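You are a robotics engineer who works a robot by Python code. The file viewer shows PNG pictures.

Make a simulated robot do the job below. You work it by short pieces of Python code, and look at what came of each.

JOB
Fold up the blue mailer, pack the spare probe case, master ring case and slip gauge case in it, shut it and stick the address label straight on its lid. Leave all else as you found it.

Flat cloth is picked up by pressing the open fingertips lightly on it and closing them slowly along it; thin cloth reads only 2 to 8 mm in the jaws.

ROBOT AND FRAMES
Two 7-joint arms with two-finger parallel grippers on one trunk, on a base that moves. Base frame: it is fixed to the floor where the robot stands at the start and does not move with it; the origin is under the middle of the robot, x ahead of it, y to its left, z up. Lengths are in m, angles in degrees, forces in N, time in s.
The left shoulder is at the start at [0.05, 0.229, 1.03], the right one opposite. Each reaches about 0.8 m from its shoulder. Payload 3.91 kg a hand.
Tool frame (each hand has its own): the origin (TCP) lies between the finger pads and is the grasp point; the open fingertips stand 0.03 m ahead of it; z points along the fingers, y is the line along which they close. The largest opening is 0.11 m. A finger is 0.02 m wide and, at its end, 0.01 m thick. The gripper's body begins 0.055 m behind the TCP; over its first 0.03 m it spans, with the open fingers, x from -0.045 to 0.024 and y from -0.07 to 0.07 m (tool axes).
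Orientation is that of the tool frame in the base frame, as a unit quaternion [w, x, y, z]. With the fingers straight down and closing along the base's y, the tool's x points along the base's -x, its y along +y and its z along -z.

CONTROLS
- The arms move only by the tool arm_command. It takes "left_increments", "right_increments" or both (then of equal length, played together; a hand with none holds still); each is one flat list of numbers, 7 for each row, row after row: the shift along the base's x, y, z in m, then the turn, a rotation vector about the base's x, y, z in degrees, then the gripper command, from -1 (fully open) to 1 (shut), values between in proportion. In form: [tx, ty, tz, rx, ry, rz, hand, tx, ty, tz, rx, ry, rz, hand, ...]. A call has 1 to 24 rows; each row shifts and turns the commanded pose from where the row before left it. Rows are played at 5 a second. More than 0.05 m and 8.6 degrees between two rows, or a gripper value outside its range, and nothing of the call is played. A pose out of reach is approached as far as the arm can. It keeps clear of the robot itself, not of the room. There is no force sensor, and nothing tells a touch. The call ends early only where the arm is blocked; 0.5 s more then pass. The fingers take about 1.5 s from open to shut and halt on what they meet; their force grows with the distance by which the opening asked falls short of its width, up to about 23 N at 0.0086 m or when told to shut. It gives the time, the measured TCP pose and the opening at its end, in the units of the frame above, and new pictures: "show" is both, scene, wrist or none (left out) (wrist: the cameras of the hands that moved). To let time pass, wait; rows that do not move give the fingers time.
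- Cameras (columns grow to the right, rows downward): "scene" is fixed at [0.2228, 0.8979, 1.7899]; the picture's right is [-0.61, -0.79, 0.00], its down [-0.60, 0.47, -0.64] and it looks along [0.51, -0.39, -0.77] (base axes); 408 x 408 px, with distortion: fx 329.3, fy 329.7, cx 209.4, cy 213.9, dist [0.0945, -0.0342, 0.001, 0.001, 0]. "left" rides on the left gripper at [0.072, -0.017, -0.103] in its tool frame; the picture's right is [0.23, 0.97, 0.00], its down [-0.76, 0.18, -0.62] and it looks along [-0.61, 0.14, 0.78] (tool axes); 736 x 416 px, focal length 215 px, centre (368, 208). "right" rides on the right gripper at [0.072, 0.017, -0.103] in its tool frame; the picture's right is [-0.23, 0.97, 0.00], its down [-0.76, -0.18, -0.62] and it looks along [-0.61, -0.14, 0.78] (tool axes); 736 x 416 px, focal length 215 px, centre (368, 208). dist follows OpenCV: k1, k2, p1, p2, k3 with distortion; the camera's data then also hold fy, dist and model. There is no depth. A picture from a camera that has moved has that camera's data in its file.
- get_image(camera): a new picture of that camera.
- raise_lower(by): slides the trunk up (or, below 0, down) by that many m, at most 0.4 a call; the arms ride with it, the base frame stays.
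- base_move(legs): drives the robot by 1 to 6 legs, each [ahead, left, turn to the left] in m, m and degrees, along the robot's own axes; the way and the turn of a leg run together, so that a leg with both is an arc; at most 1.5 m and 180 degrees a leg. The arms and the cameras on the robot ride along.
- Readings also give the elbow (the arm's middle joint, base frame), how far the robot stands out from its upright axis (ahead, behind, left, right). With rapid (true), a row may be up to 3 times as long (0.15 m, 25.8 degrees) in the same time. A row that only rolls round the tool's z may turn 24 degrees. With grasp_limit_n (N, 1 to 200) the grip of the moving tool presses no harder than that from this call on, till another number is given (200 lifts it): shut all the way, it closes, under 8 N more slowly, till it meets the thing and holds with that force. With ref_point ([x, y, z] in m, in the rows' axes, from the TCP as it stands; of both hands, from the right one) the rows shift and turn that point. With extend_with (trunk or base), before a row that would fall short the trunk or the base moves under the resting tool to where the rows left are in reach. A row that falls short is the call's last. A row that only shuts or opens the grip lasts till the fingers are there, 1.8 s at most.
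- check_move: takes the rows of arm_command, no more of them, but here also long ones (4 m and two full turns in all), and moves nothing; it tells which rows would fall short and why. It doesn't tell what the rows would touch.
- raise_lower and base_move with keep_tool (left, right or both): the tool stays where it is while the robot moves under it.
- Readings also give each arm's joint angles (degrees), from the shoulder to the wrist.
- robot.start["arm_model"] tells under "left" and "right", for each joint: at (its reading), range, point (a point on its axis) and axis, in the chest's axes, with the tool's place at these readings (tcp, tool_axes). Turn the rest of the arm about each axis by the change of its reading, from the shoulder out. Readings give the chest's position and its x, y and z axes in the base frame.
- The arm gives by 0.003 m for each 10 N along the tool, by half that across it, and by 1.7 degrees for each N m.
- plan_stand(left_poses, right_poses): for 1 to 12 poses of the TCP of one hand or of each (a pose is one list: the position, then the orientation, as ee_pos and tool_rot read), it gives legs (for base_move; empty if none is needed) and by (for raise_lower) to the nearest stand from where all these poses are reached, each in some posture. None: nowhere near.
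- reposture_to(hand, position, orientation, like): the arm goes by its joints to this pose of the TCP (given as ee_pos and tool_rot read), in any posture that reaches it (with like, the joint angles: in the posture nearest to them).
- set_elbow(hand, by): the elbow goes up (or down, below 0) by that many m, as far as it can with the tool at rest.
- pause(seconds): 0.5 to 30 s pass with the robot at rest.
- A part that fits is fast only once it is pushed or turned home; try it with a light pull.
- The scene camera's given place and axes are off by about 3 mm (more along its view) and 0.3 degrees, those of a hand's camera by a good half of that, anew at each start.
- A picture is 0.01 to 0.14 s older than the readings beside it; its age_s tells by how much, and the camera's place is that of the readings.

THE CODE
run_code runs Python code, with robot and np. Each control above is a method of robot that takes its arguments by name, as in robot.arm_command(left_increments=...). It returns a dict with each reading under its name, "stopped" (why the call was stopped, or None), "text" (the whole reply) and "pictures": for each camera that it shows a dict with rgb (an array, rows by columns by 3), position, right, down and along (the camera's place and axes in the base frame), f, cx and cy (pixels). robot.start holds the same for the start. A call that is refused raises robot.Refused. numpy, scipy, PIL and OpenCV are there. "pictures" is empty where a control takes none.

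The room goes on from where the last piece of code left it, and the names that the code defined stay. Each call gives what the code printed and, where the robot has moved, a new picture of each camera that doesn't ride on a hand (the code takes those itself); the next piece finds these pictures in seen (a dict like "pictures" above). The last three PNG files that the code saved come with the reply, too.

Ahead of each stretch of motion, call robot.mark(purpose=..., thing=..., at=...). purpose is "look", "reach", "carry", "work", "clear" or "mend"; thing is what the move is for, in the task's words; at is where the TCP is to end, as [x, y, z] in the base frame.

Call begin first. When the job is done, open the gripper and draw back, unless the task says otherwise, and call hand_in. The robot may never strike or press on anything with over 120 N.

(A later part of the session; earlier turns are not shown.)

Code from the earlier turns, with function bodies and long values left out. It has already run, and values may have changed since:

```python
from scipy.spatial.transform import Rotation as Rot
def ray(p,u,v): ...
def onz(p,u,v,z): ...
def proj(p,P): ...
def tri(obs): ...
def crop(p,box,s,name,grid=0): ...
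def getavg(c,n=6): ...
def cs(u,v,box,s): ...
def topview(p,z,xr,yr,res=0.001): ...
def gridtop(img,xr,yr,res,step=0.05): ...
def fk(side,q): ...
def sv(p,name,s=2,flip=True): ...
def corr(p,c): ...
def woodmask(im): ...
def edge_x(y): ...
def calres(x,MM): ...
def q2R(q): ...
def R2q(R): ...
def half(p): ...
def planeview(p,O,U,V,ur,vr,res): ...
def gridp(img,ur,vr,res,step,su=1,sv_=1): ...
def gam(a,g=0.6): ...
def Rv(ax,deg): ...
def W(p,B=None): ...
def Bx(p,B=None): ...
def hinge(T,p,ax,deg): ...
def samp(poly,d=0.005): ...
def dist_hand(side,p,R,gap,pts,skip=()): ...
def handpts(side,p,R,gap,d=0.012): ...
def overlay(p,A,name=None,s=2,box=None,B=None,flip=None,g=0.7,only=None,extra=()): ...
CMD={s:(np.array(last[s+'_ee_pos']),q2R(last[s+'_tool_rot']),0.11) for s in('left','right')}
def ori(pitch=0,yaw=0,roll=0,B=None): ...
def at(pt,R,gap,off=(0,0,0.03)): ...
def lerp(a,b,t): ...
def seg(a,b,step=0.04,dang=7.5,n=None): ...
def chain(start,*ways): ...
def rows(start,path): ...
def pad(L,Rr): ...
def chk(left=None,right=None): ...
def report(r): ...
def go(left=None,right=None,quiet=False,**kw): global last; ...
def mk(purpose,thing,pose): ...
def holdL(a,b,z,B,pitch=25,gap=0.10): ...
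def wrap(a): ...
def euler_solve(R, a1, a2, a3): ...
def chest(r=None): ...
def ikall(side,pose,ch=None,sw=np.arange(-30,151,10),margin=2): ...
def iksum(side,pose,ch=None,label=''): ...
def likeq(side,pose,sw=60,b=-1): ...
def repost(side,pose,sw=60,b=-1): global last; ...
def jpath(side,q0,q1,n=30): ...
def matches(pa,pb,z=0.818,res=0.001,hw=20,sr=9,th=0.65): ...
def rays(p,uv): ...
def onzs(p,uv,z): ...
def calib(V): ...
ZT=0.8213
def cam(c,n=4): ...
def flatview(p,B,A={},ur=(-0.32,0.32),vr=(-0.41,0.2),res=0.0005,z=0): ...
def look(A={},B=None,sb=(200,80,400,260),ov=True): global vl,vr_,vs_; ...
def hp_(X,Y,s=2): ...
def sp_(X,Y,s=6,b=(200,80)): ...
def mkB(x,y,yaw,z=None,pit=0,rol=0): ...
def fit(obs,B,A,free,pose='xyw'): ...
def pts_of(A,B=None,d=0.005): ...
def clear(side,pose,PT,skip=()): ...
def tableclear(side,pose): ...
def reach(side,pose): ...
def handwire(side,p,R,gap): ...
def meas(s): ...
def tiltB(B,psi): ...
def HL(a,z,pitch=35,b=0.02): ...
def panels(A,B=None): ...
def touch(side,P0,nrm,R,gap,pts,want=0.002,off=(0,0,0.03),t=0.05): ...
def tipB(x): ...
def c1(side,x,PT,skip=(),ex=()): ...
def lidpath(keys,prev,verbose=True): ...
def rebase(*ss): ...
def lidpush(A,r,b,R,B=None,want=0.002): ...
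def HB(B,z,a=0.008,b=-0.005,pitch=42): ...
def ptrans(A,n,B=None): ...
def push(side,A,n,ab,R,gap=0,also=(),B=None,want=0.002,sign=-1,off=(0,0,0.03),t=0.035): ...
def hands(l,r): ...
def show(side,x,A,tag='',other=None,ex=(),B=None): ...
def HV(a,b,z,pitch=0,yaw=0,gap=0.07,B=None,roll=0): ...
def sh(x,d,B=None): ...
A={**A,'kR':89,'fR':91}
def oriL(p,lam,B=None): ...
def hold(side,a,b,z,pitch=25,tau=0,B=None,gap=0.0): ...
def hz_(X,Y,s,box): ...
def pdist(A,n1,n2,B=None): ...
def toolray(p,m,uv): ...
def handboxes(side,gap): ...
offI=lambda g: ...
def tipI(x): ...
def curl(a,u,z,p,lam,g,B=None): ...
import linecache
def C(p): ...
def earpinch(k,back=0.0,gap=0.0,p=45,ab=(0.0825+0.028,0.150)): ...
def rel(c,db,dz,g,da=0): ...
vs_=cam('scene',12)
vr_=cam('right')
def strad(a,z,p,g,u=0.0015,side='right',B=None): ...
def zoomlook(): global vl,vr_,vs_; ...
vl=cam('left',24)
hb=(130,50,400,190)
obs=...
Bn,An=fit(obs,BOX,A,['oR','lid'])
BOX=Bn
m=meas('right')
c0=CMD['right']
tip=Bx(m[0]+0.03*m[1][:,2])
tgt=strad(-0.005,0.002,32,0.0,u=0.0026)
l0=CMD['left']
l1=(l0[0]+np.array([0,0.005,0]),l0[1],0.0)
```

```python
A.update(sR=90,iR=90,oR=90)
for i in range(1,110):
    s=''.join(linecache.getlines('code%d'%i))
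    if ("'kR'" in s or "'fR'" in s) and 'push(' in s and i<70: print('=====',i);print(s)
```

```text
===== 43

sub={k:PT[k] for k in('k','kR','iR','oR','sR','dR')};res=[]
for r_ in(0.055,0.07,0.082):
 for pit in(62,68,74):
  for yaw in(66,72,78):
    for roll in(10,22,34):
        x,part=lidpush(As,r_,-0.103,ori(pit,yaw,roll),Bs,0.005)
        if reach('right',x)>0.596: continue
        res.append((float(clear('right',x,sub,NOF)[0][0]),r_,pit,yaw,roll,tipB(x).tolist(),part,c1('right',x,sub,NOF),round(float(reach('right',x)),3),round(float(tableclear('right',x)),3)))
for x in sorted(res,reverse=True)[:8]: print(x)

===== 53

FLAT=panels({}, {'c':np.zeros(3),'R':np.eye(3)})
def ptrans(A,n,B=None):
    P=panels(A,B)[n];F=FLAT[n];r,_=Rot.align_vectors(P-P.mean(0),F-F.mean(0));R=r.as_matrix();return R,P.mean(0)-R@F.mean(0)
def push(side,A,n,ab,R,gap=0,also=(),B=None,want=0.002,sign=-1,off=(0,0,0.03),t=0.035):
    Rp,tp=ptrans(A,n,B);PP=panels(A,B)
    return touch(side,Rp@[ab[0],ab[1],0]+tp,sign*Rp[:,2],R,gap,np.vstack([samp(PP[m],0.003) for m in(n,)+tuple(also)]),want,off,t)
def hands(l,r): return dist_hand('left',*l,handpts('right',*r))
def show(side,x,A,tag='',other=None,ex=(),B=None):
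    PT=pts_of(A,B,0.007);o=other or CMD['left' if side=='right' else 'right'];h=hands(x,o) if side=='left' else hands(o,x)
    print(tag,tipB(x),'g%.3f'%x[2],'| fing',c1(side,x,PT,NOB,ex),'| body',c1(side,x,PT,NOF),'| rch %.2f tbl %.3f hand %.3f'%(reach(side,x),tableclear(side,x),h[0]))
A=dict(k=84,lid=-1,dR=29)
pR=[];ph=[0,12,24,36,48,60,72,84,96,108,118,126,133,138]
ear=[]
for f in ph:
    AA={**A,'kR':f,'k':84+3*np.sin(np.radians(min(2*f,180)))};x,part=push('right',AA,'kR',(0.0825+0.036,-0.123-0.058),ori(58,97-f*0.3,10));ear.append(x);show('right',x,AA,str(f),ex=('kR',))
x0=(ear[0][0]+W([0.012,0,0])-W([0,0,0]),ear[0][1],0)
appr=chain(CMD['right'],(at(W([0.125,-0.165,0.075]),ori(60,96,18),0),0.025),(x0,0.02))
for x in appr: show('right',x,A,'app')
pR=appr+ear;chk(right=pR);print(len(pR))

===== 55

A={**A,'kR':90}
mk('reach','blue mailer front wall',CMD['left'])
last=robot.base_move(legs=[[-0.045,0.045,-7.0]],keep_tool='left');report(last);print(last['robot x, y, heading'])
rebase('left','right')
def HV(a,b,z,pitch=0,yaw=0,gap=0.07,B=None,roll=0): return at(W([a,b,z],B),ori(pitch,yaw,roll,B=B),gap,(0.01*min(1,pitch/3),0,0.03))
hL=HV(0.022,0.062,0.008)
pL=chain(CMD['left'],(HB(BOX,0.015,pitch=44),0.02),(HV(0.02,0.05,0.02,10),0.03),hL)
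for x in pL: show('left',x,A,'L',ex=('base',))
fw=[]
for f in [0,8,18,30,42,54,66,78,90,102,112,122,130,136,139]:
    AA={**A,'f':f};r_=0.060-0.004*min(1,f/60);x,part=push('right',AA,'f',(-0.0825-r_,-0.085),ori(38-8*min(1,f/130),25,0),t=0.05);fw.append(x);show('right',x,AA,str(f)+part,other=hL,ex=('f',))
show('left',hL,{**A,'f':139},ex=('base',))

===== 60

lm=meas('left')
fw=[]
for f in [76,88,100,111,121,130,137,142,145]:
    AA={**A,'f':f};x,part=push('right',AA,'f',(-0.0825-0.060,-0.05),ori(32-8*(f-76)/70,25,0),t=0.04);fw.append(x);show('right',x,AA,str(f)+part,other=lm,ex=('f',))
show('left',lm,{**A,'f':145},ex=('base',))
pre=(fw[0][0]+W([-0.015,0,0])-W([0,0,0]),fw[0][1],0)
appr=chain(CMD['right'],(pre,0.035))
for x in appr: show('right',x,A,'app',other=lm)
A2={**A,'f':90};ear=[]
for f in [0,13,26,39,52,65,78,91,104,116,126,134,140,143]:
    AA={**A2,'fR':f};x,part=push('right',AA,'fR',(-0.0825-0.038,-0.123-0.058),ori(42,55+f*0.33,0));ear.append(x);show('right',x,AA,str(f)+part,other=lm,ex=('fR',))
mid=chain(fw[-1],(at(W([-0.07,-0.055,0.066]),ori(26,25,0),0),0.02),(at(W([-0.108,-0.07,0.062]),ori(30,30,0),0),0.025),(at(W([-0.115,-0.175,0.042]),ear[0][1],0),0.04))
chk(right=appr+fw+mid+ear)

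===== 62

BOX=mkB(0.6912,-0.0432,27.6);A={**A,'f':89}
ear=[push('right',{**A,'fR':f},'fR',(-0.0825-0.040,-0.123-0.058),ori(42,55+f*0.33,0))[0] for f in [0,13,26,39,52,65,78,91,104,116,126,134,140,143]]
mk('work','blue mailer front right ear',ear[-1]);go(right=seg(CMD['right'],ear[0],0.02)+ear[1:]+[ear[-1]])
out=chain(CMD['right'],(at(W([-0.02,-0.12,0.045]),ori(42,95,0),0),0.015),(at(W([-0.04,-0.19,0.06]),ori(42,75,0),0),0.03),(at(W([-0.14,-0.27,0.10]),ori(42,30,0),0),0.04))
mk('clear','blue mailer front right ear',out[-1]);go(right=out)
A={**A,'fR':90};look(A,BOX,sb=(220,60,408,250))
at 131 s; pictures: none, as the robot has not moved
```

```python
A.update(k=90,lid=-2,kL=0,fL=0,f=90.5)
def HR(a,b,z,pitch=12,gap=0.08): return at(W([a,b,z]),ori(pitch,90,0),gap,(0.01*min(1,pitch/3),0,0.03))
r1=strad(-0.018,0.095,22,0.035,u=0.004)
r2=at(W([-0.008,-0.06,0.10]),ori(12,55,0),0.06)
r3=HR(0.0,-0.03,0.06);r4=HR(0.0,-0.03,0.008);r5=HR(0.0,-0.03,-0.008)
RpH=chain(CMD['right'],(r1,0.03),r2,r3,(r4,0.03),(r5,0.008))
for x in RpH: show('right',x,A,'R',ex=('base',))
chk(right=RpH)
g=0.05;offB=None
R0=ori(45,-90,0);print('tool y in box frame',np.round(BOX['R'].T@R0[:,1],2))
ear=[]
for f in [0,12,24,36,48,60,72,84,96,108,118,127,134,139,143]:
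    AA={**A,'kL':f,'k':88.5};R=ori(46+4*min(1,f/60),-(92-f*0.25),-f*0.05)
    x,part=push('left',AA,'kL',(0.0825+0.038,0.123+0.050+0.008*min(1,f/40)),R,g,off=(0,g/2+0.003,0.03),t=0.02,want=0.0013);ear.append(x);show('left',x,AA,'%d %s'%(f,part),other=r4,ex=('kL',))
```

```text
R [-0.009 -0.123  0.052] g0.032 | fing iR:tip+ 11 | body iR:body 41 | rch 0.35 tbl 0.049 hand 0.247
R [-0.014 -0.122  0.073] g0.033 | fing iR:tip+ 13 | body dR:bodb 65 | rch 0.35 tbl 0.071 hand 0.250
R [-0.018 -0.122  0.095] g0.035 | fing oR:tip- 22 | body dR:bodb 65 | rch 0.35 tbl 0.093 hand 0.255
R [-0.016 -0.114  0.096] g0.038 | fing sR:tip- 20 | body dR:bodb 63 | rch 0.35 tbl 0.094 hand 0.246
R [-0.015 -0.106  0.096] g0.041 | fing oR:tip- 19 | body dR:body 62 | rch 0.36 tbl 0.094 hand 0.237
R [-0.014 -0.098  0.097] g0.044 | fing oR:tip- 20 | body dR:body 54 | rch 0.37 tbl 0.095 hand 0.230
R [-0.012 -0.09   0.097] g0.048 | fing iR:tip- 21 | body dR:body 51 | rch 0.37 tbl 0.096 hand 0.224
R [-0.011 -0.082  0.098] g0.051 | fing iR:tip- 22 | body dR:body 49 | rch 0.38 tbl 0.097 hand 0.219
R [-0.01  -0.075  0.099] g0.054 | fing iR:tip- 25 | body dR:body 48 | rch 0.39 tbl 0.098 hand 0.215
R [-0.009 -0.067  0.099] g0.057 | fing iR:tip- 30 | body dR:body 48 | rch 0.40 tbl 0.099 hand 0.212
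R [-0.008 -0.06   0.1  ] g0.060 | fing sR:tip- 36 | body lid:body 42 | rch 0.41 tbl 0.100 hand 0.209
R [-0.006 -0.052  0.092] g0.064 | fing f:tip+ 38 | body lid:body 37 | rch 0.42 tbl 0.092 hand 0.204
R [-0.005 -0.044  0.085] g0.068 | fing f:tip+ 34 | body lid:body 33 | rch 0.43 tbl 0.085 hand 0.197
R [-0.003 -0.036  0.077] g0.072 | fing f:tip+ 32 | body lid:body 29 | rch 0.44 tbl 0.077 hand 0.183
R [-0.002 -0.028  0.07 ] g0.076 | fing f:tip+ 32 | body lid:body 27 | rch 0.45 tbl 0.070 hand 0.169
R [-0.    -0.02   0.062] g0.080 | fing lid:fin- 28 | body lid:body 25 | rch 0.46 tbl 0.062 hand 0.154
R [-0.    -0.02   0.036] g0.080 | fing f:fin+ 27 | body lid:body 24 | rch 0.46 tbl 0.036 hand 0.151
R [-0.   -0.02  0.01] g0.080 | fing f:fin+ 27 | body lid:body 23 | rch 0.47 tbl 0.010 hand 0.153
R [-0.    -0.02   0.005] g0.080 | fing f:fin+ 27 | body lid:body 23 | rch 0.47 tbl 0.005 hand 0.152
R [-0.    -0.02  -0.001] g0.080 | fing f:fin+ 27 | body oR:cam 20 | rch 0.47 tbl -0.001 hand 0.149
R [-0.    -0.02  -0.006] g0.080 | fing f:fin+ 27 | body oR:cam 15 | rch 0.48 tbl -0.006 hand 0.147
every row is in reach
tool y in box frame [1. 0. 0.]
0 tip+ [0.06  0.174 0.038] g0.050 | fing oL:tip- 31 | body dL:bodb 27 | rch 0.50 tbl 0.033 hand 0.171
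12 tip+ [0.05  0.175 0.038] g0.050 | fing oL:tip+ 31 | body dL:bodb 32 | rch 0.48 tbl 0.033 hand 0.170
24 tip+ [0.039 0.173 0.039] g0.050 | fing oL:tip+ 31 | body dL:bodb 38 | rch 0.46 tbl 0.033 hand 0.166
36 tip+ [0.028 0.169 0.039] g0.050 | fing oL:tip+ 31 | body dL:bodb 46 | rch 0.45 tbl 0.033 hand 0.160
48 tip+ [0.018 0.162 0.04 ] g0.050 | fing oL:tip+ 31 | body fL:body 46 | rch 0.43 tbl 0.033 hand 0.151
60 tip+ [0.01  0.152 0.04 ] g0.050 | fing oL:tip+ 31 | body fL:body 32 | rch 0.41 tbl 0.033 hand 0.140
72 tip+ [0.004 0.14  0.041] g0.050 | fing oL:tip+ 32 | body fL:body 22 | rch 0.40 tbl 0.033 hand 0.127
84 tip+ [0.001 0.127 0.041] g0.050 | fing fL:fin- 28 | body fL:body 14 | rch 0.39 tbl 0.033 hand 0.114
96 tip+ [-0.     0.113  0.041] g0.050 | fing fL:fin- 25 | body fL:body 13 | rch 0.38 tbl 0.033 hand 0.100
108 tip+ [0.001 0.099 0.042] g0.050 | fing fL:fin- 25 | body fL:cam 9 | rch 0.37 tbl 0.033 hand 0.087
118 tip+ [0.005 0.088 0.042] g0.050 | fing f:fin- 25 | body fL:cam -0 | rch 0.37 tbl 0.033 hand 0.077
127 tip+ [0.009 0.079 0.042] g0.050 | fing f:fin- 28 | body fL:cam -8 | rch 0.37 tbl 0.033 hand 0.069
134 tip+ [0.013 0.073 0.042] g0.050 | fing f:fin- 31 | body fL:cam -12 | rch 0.37 tbl 0.033 hand 0.064
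139 tip+ [0.016 0.068 0.042] g0.050 | fing base:tip+ 31 | body fL:cam -14 | rch 0.37 tbl 0.033 hand 0.060
143 tip+ [0.019 0.065 0.042] g0.050 | fing base:tip+ 31 | body fL:cam -16 | rch 0.37 tbl 0.033 hand 0.057
at 131 s; pictures: scene
```

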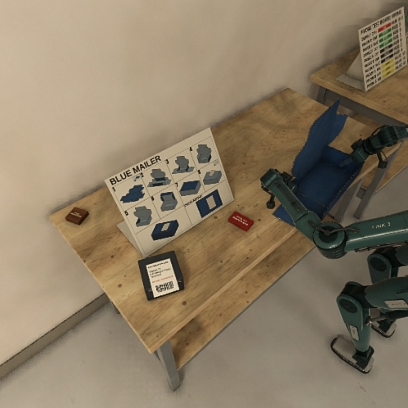

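```python
g=0.044
def backear():
    ear=[]
    for f in [0,12,24,36,48,60,72,84,96,108,118,127,134,139,143]:
        AA={**A,'kL':f,'k':88.5};R=ori(46+4*min(1,f/60),-(92-f*0.11),0)
        x,part=push('left',AA,'kL',(0.0825+0.038,0.123+0.050+0.008*min(1,f/40)),R,g,off=(0,g/2+0.003+0.004*min(1,f/110),0.03),t=0.02,want=0.0013);ear.append(x);show('left',x,AA,'%d %s'%(f,part),other=r4,ex=('kL',))
    return ear
mk('reach','blue mailer: hold the base for the left side',r5)
go(right=RpH)
look({**A,'k':89.5},BOX)
```

```text
left [0.7489 0.1031 0.8733] err mm [-0.9  3.3  0.8] deg [ 0.3 -0.1  0.6] gap 0.0025 q [52.0, 38.4, -56.8, 70.0, 103.4, -70.9, -75.0] elb [0.4398, 0.3015, 1.0356]
right [ 0.7089 -0.1058  0.8546] err mm [-1.5  0.5  7.9] deg [ 0.5 -0.4  0. ] gap 0.0792 q [58.8, 21.0, -72.4, 86.2, 67.5, -82.4, -35.1] elb [0.5853, -0.42, 1.0334]
t 135.9 chest [0.2396, -0.1377, 1.1831] stopped None
at 136 s; pictures: scene, a.png, b.png, c.png
```

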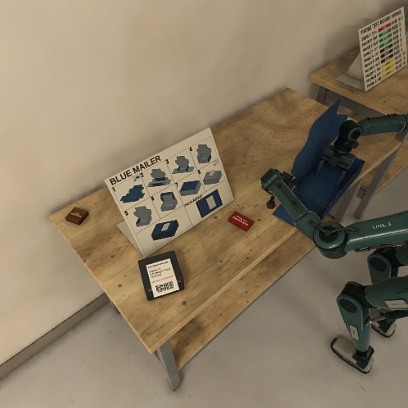

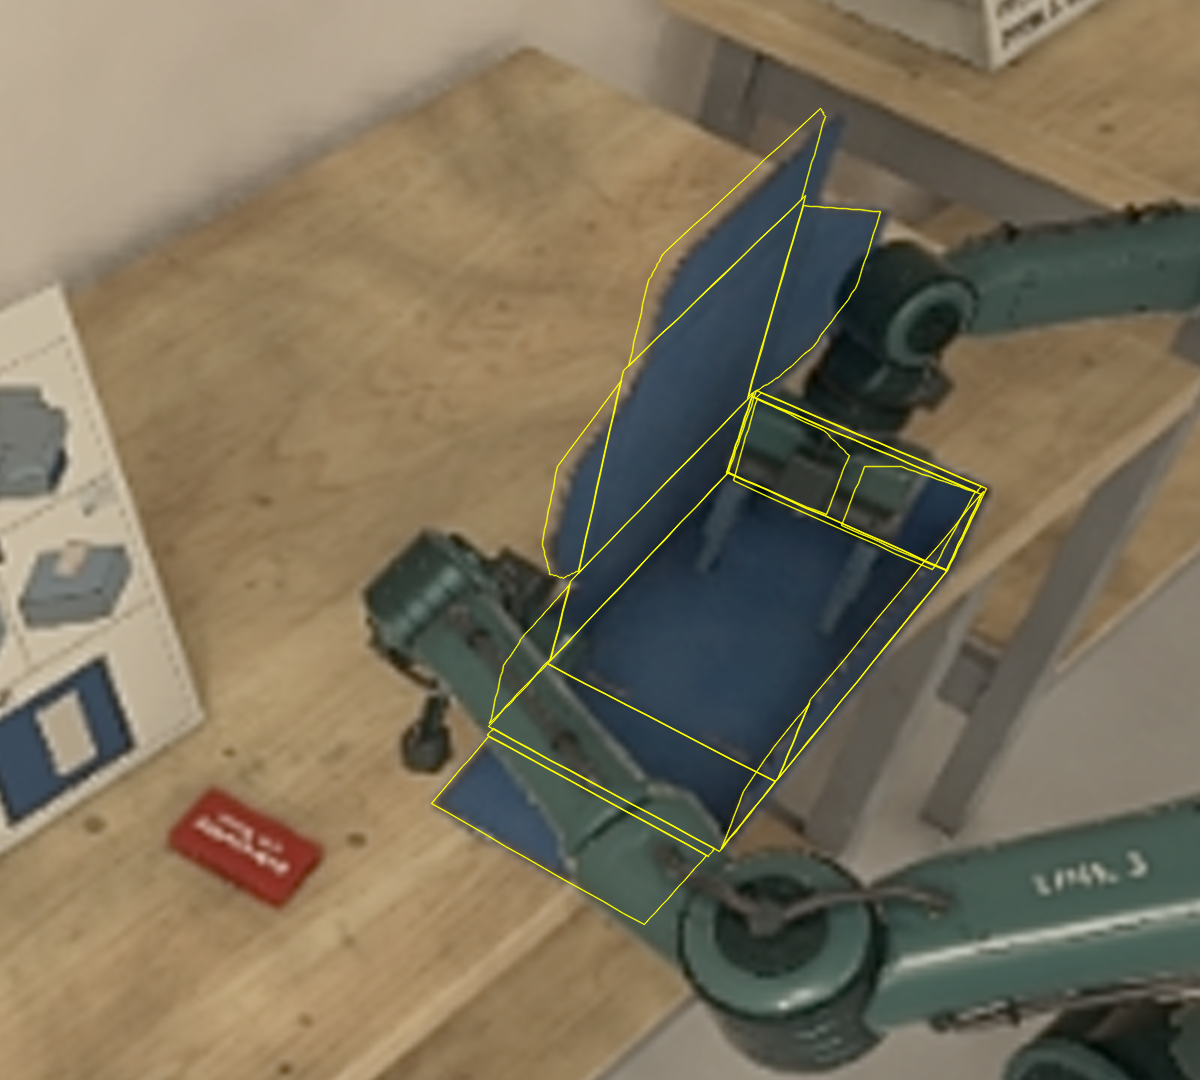

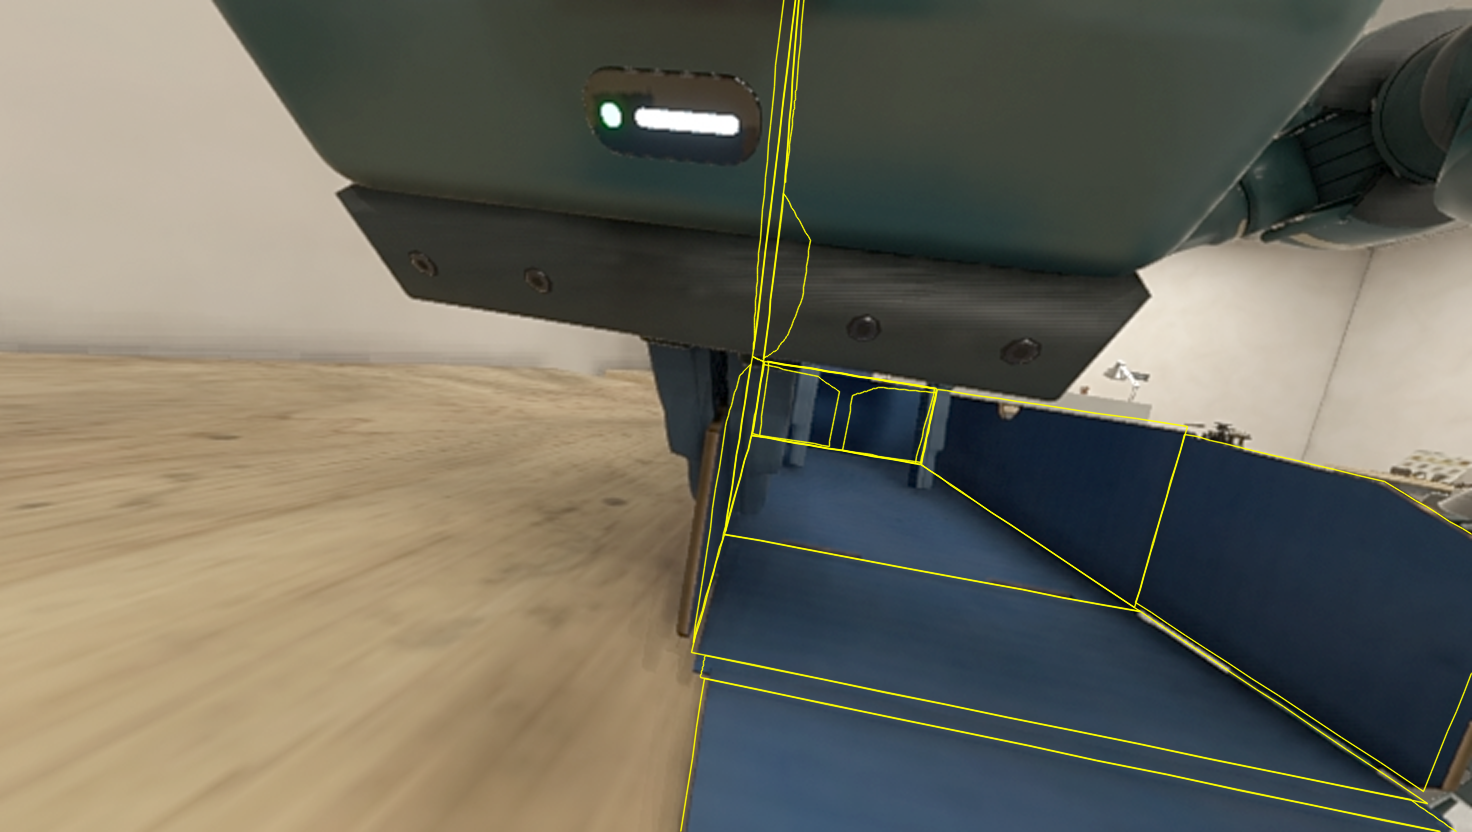

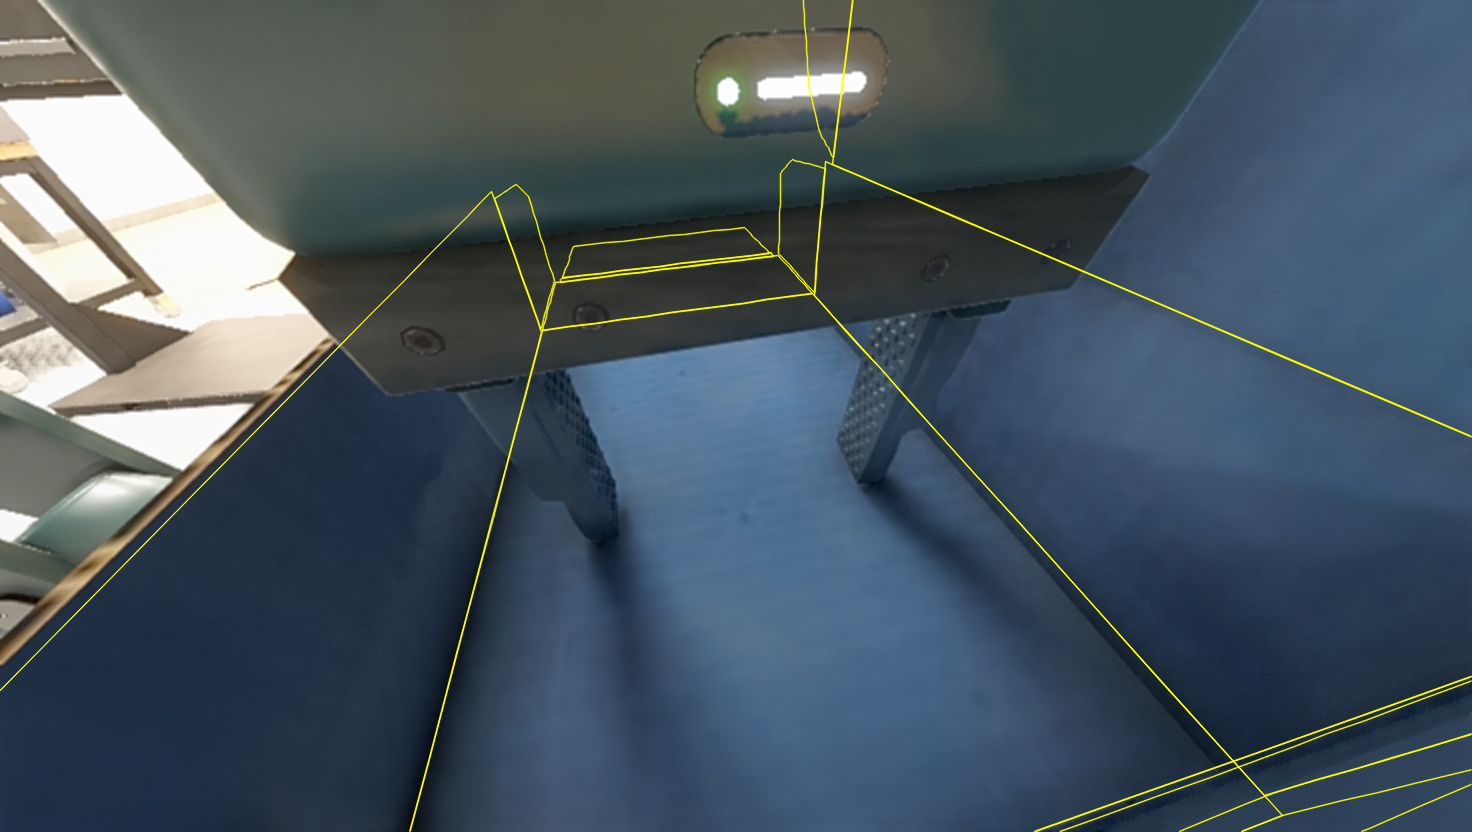

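```python
rm=meas('right');r4=rm
ear=backear()
l0=CMD['left']
pre=[(l0[0],l0[1],0.016),lerp((l0[0],l0[1],0.016),(sh(ear[0],BOX['R']@[0.012,0,0])[0],ear[0][1],g),0.6)]
for x in pre: show('left',x,A,'pre',other=rm)
A2={**A,'k':88.5,'kL':90};fe=[]
for f in [0,13,26,39,52,65,78,91,104,116,126,134,140,143]:
    AA={**A2,'fL':f};x,part=push('left',AA,'fL',(-0.0825-0.039,0.123+0.058),ori(42,-(58+f*0.27),0),want=0.0013);fe.append(x);show('left',x,AA,str(f)+part,other=rm,ex=('fL',))
out=chain(ear[-1],(at(W([0.008,0.10,0.045]),ori(49,-78,0),0.044),0.02),(at(W([0.0,0.155,0.055]),ori(47,-76,0),0.03),0.03),(at(W([-0.06,0.212,0.08]),ori(44,-68,0),0.005),0.04),(at(W([-0.108,0.205,0.062]),ori(42,-60,0),0),0.03),(sh(fe[0],BOX['R']@[-0.008,0,0]),0.025))
for x in out: show('left',x,A2,'out',other=rm)
chk(left=pre+ear+out+fe)
```

```text
0 tip+ [0.063 0.174 0.038] g0.044 | fing oL:tip- 31 | body dL:bodb 27 | rch 0.50 tbl 0.033 hand 0.168
12 tip+ [0.053 0.176 0.038] g0.044 | fing oL:tip- 31 | body dL:bodb 31 | rch 0.49 tbl 0.033 hand 0.169
24 tip+ [0.042 0.176 0.038] g0.044 | fing oL:tip+ 31 | body dL:bodb 36 | rch 0.48 tbl 0.033 hand 0.169
36 tip+ [0.03  0.173 0.039] g0.044 | fing oL:tip+ 31 | body dL:bodb 44 | rch 0.46 tbl 0.033 hand 0.165
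48 tip+ [0.02  0.167 0.039] g0.044 | fing oL:tip- 31 | body dL:bodb 50 | rch 0.45 tbl 0.033 hand 0.159
60 tip+ [0.011 0.158 0.039] g0.044 | fing oL:tip+ 32 | body iL:cam 47 | rch 0.44 tbl 0.034 hand 0.149
72 tip+ [0.004 0.147 0.039] g0.044 | fing oL:tip- 32 | body fL:body 34 | rch 0.43 tbl 0.034 hand 0.138
84 tip+ [-0.001  0.134  0.039] g0.044 | fing oL:tip- 32 | body fL:body 24 | rch 0.42 tbl 0.034 hand 0.126
96 tip+ [-0.003  0.121  0.04 ] g0.044 | fing base:tip- 32 | body fL:body 16 | rch 0.41 tbl 0.034 hand 0.113
108 tip+ [-0.003  0.108  0.039] g0.044 | fing base:tip- 32 | body fL:body 11 | rch 0.41 tbl 0.034 hand 0.100
118 tip+ [-0.     0.098  0.039] g0.044 | fing base:tip+ 32 | body fL:body 11 | rch 0.41 tbl 0.034 hand 0.091
127 tip+ [0.004 0.088 0.039] g0.044 | fing base:tip- 32 | body fL:body 13 | rch 0.41 tbl 0.034 hand 0.083
134 tip+ [0.008 0.082 0.039] g0.044 | fing base:tip- 32 | body fL:body 15 | rch 0.41 tbl 0.034 hand 0.078
139 tip+ [0.011 0.078 0.039] g0.044 | fing base:tip+ 32 | body fL:body 18 | rch 0.41 tbl 0.033 hand 0.074
143 tip+ [0.014 0.074 0.039] g0.044 | fing base:tip+ 31 | body fL:body 20 | rch 0.41 tbl 0.033 hand 0.072
pre [0.081 0.145 0.028] g0.016 | fing kL:tip+ 6 | body dL:bodb 6 | rch 0.52 tbl 0.023 hand 0.149
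pre [0.077 0.164 0.034] g0.033 | fing kL:tip+ 11 | body dL:bodb 20 | rch 0.52 tbl 0.029 hand 0.162
0tip+ [-0.096  0.181  0.039] g0.000 | fing oL:tip+ 34 | body fL:body 67 | rch 0.28 tbl 0.046 hand 0.182
13tip+ [-0.082  0.182  0.039] g0.000 | fing oL:tip+ 32 | body fL:body 69 | rch 0.30 tbl 0.036 hand 0.180
26tip+ [-0.069  0.181  0.039] g0.000 | fing oL:tip+ 32 | body fL:body 72 | rch 0.31 tbl 0.034 hand 0.175
39tip+ [-0.055  0.176  0.039] g0.000 | fing oL:tip+ 32 | body fL:bodb 73 | rch 0.33 tbl 0.034 hand 0.168
52tip+ [-0.044  0.168  0.039] g0.000 | fing oL:tip+ 32 | body iL:cam 68 | rch 0.35 tbl 0.034 hand 0.159
65tip+ [-0.034  0.157  0.039] g0.000 | fing oL:tip- 32 | body iL:cam 63 | rch 0.37 tbl 0.034 hand 0.149
78tip+ [-0.027  0.144  0.039] g0.000 | fing kL:tip+ 28 | body iL:cam 61 | rch 0.38 tbl 0.034 hand 0.136
91tip- [-0.024  0.132  0.038] g0.000 | fing kL:tip+ 21 | body dL:body 58 | rch 0.39 tbl 0.034 hand 0.126
104tip- [-0.023  0.12   0.038] g0.000 | fing kL:tip+ 21 | body dL:body 53 | rch 0.40 tbl 0.034 hand 0.116
116tip- [-0.025  0.109  0.038] g0.000 | fing kL:fin+ 19 | body f:body 49 | rch 0.40 tbl 0.034 hand 0.106
126tip- [-0.028  0.099  0.039] g0.000 | fing kL:fin+ 20 | body f:body 44 | rch 0.41 tbl 0.034 hand 0.097
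134tip- [-0.031  0.092  0.039] g0.000 | fing kL:fin+ 22 | body kL:body 39 | rch 0.41 tbl 0.034 hand 0.091
140tip- [-0.034  0.087  0.039] g0.000 | fing kL:fin+ 24 | body kL:body 35 | rch 0.41 tbl 0.034 hand 0.087
143tip- [-0.036  0.085  0.039] g0.000 | fing kL:fin+ 26 | body kL:body 32 | rch 0.41 tbl 0.034 hand 0.085
out [0.011 0.087 0.042] g0.044 | fing kL:fin+ -7 | body fL:body 20 | rch 0.41 tbl 0.036 hand 0.080
out [0.008 0.1   0.045] g0.044 | fing kL:tip+ -5 | body fL:body 21 | rch 0.41 tbl 0.039 hand 0.090
out [0.004 0.127 0.05 ] g0.037 | fing kL:tip+ 2 | body fL:body 28 | rch 0.40 tbl 0.045 hand 0.113
out [-0.     0.155  0.055] g0.030 | fing kL:tip+ 29 | body fL:body 43 | rch 0.39 tbl 0.050 hand 0.139
out [-0.02   0.174  0.063] g0.022 | fing fL:fin- 33 | body fL:body 61 | rch 0.37 tbl 0.058 hand 0.156
out [-0.04   0.193  0.072] g0.013 | fing fL:tip- 25 | body fL:body 82 | rch 0.34 tbl 0.067 hand 0.175
out [-0.06   0.212  0.08 ] g0.005 | fing fL:tip- 24 | body fL:body 105 | rch 0.32 tbl 0.075 hand 0.197
out [-0.084  0.208  0.071] g0.003 | fing fL:tip- 17 | body fL:body 102 | rch 0.29 tbl 0.066 hand 0.199
out [-0.108  0.205  0.062] g0.000 | fing fL:tip+ 19 | body fL:body 102 | rch 0.26 tbl 0.064 hand 0.205
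out [-0.106  0.192  0.051] g0.000 | fing fL:tip+ 12 | body fL:body 85 | rch 0.27 tbl 0.057 hand 0.194
out [-0.104  0.179  0.039] g0.000 | fing fL:tip+ 9 | body fL:body 69 | rch 0.27 tbl 0.048 hand 0.184
every row is in reach
at 136 s; pictures: scene
```

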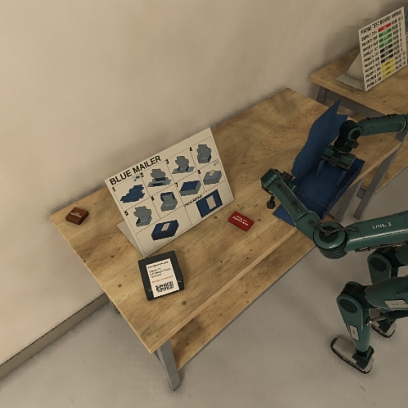

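```python
mk('work','blue mailer back left ear',ear[-1])
go(left=pre+ear+[ear[-1]])
mk('reach','blue mailer front left ear',out[-1])
go(left=out)
A.update(k=88.5,kL=90)
look(A,BOX)
```

```text
left [0.6902 0.0201 0.8819] err mm [-2.4  4.2  0.3] deg [ 0.5 -0.1  0.6] gap 0.0436 q [41.4, 46.9, -59.6, 103.2, 83.2, -44.7, -34.4] elb [0.3863, 0.3295, 1.0229]
right [ 0.709  -0.1057  0.8545] err mm [-1.4  0.6  7.8] deg [ 0.4 -0.3  0. ] gap 0.0792 q [59.8, 21.2, -73.7, 86.0, 68.6, -81.7, -34.8] elb [0.589, -0.4169, 1.0375]
t 139.9 chest [0.2392, -0.1372, 1.183] stopped None
left [0.5498 0.0884 0.8829] err mm [-1.4  1.5 -1.8] deg [ 0.3 -0.   0.5] gap 0.0002 q [22.6, 75.3, -56.7, 135.2, 49.4, -36.4, 9.6] elb [0.2666, 0.3941, 1.1004]
right [ 0.709  -0.1057  0.8545] err mm [-1.4  0.6  7.8] deg [ 0.4 -0.3  0. ] gap 0.0792 q [59.8, 21.2, -73.7, 86.1, 68.6, -81.7, -34.8] elb [0.589, -0.4169, 1.0375]
t 142.6 chest [0.2397, -0.1375, 1.183] stopped None
at 143 s; pictures: scene, a.png, b.png, c.png
```

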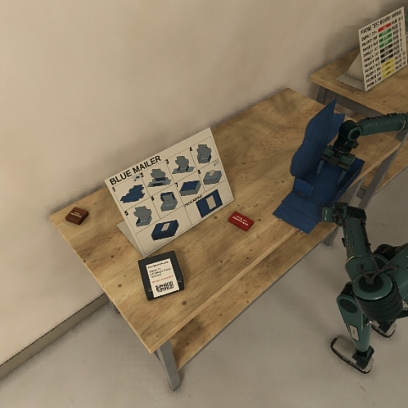

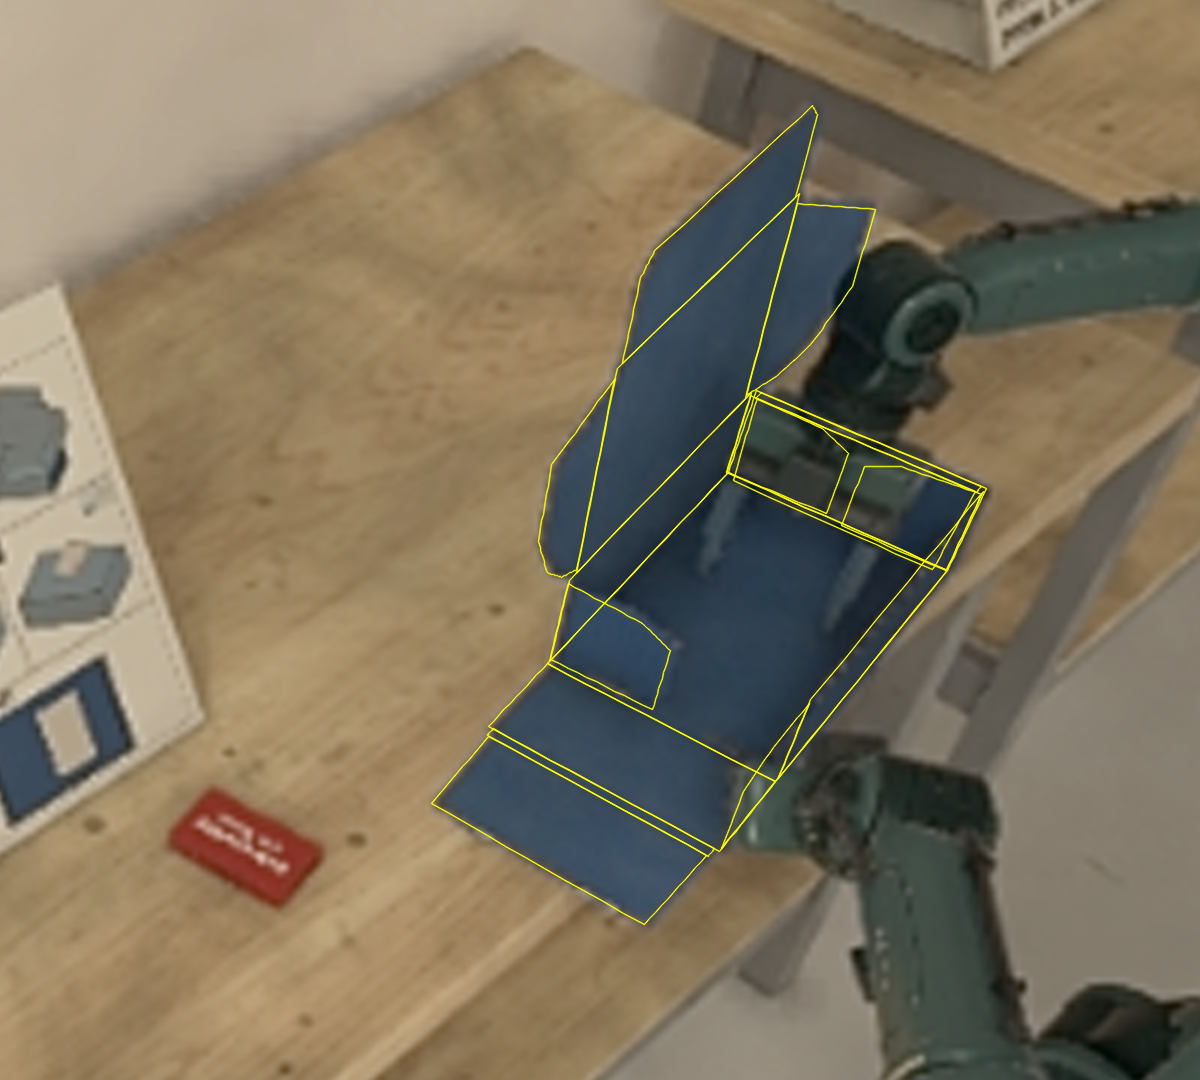

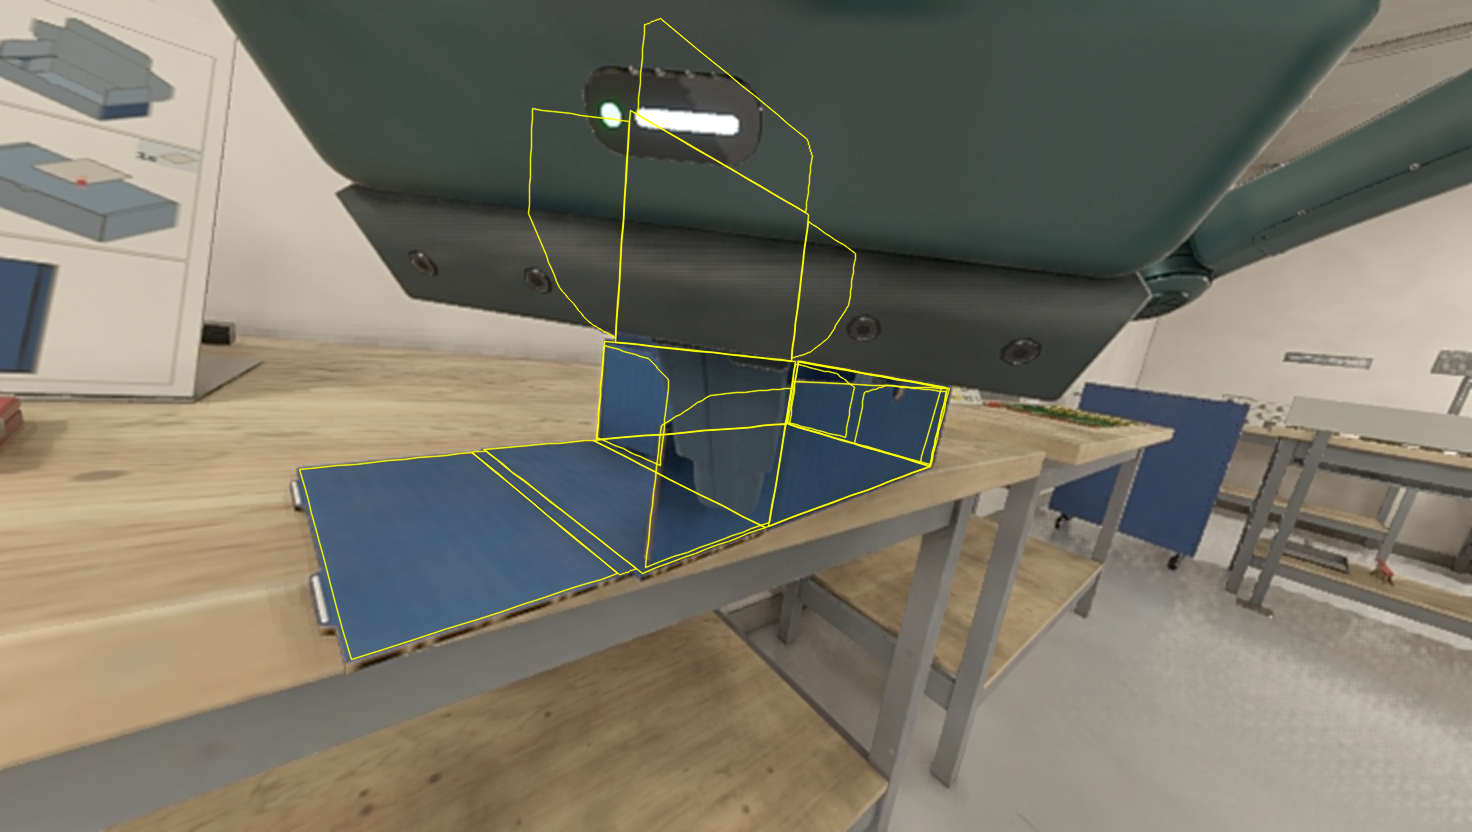

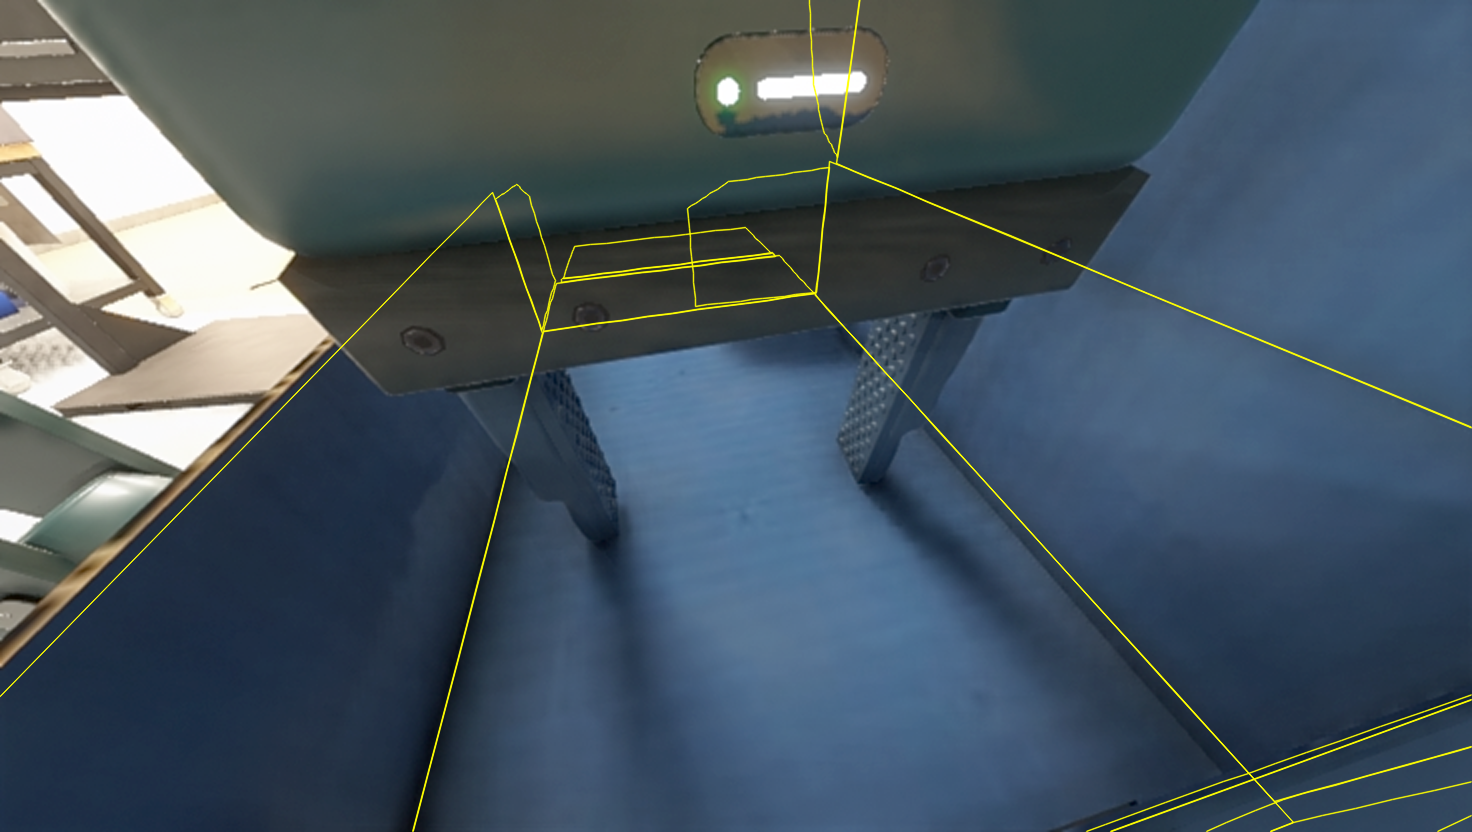

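```python
vs_=cam('scene',16)
overlay(vs_,None,'a.png',16,(280,165,345,225),g=0.45)
overlay(vs_,A,'c.png',16,(280,165,345,225),g=0.45)
hb=(380,150,470,260)
overlay(vl,None,'b.png',10,hb,flip=2,g=0.45)
```

```text
at 143 s; pictures: a.png, c.png, b.png
```

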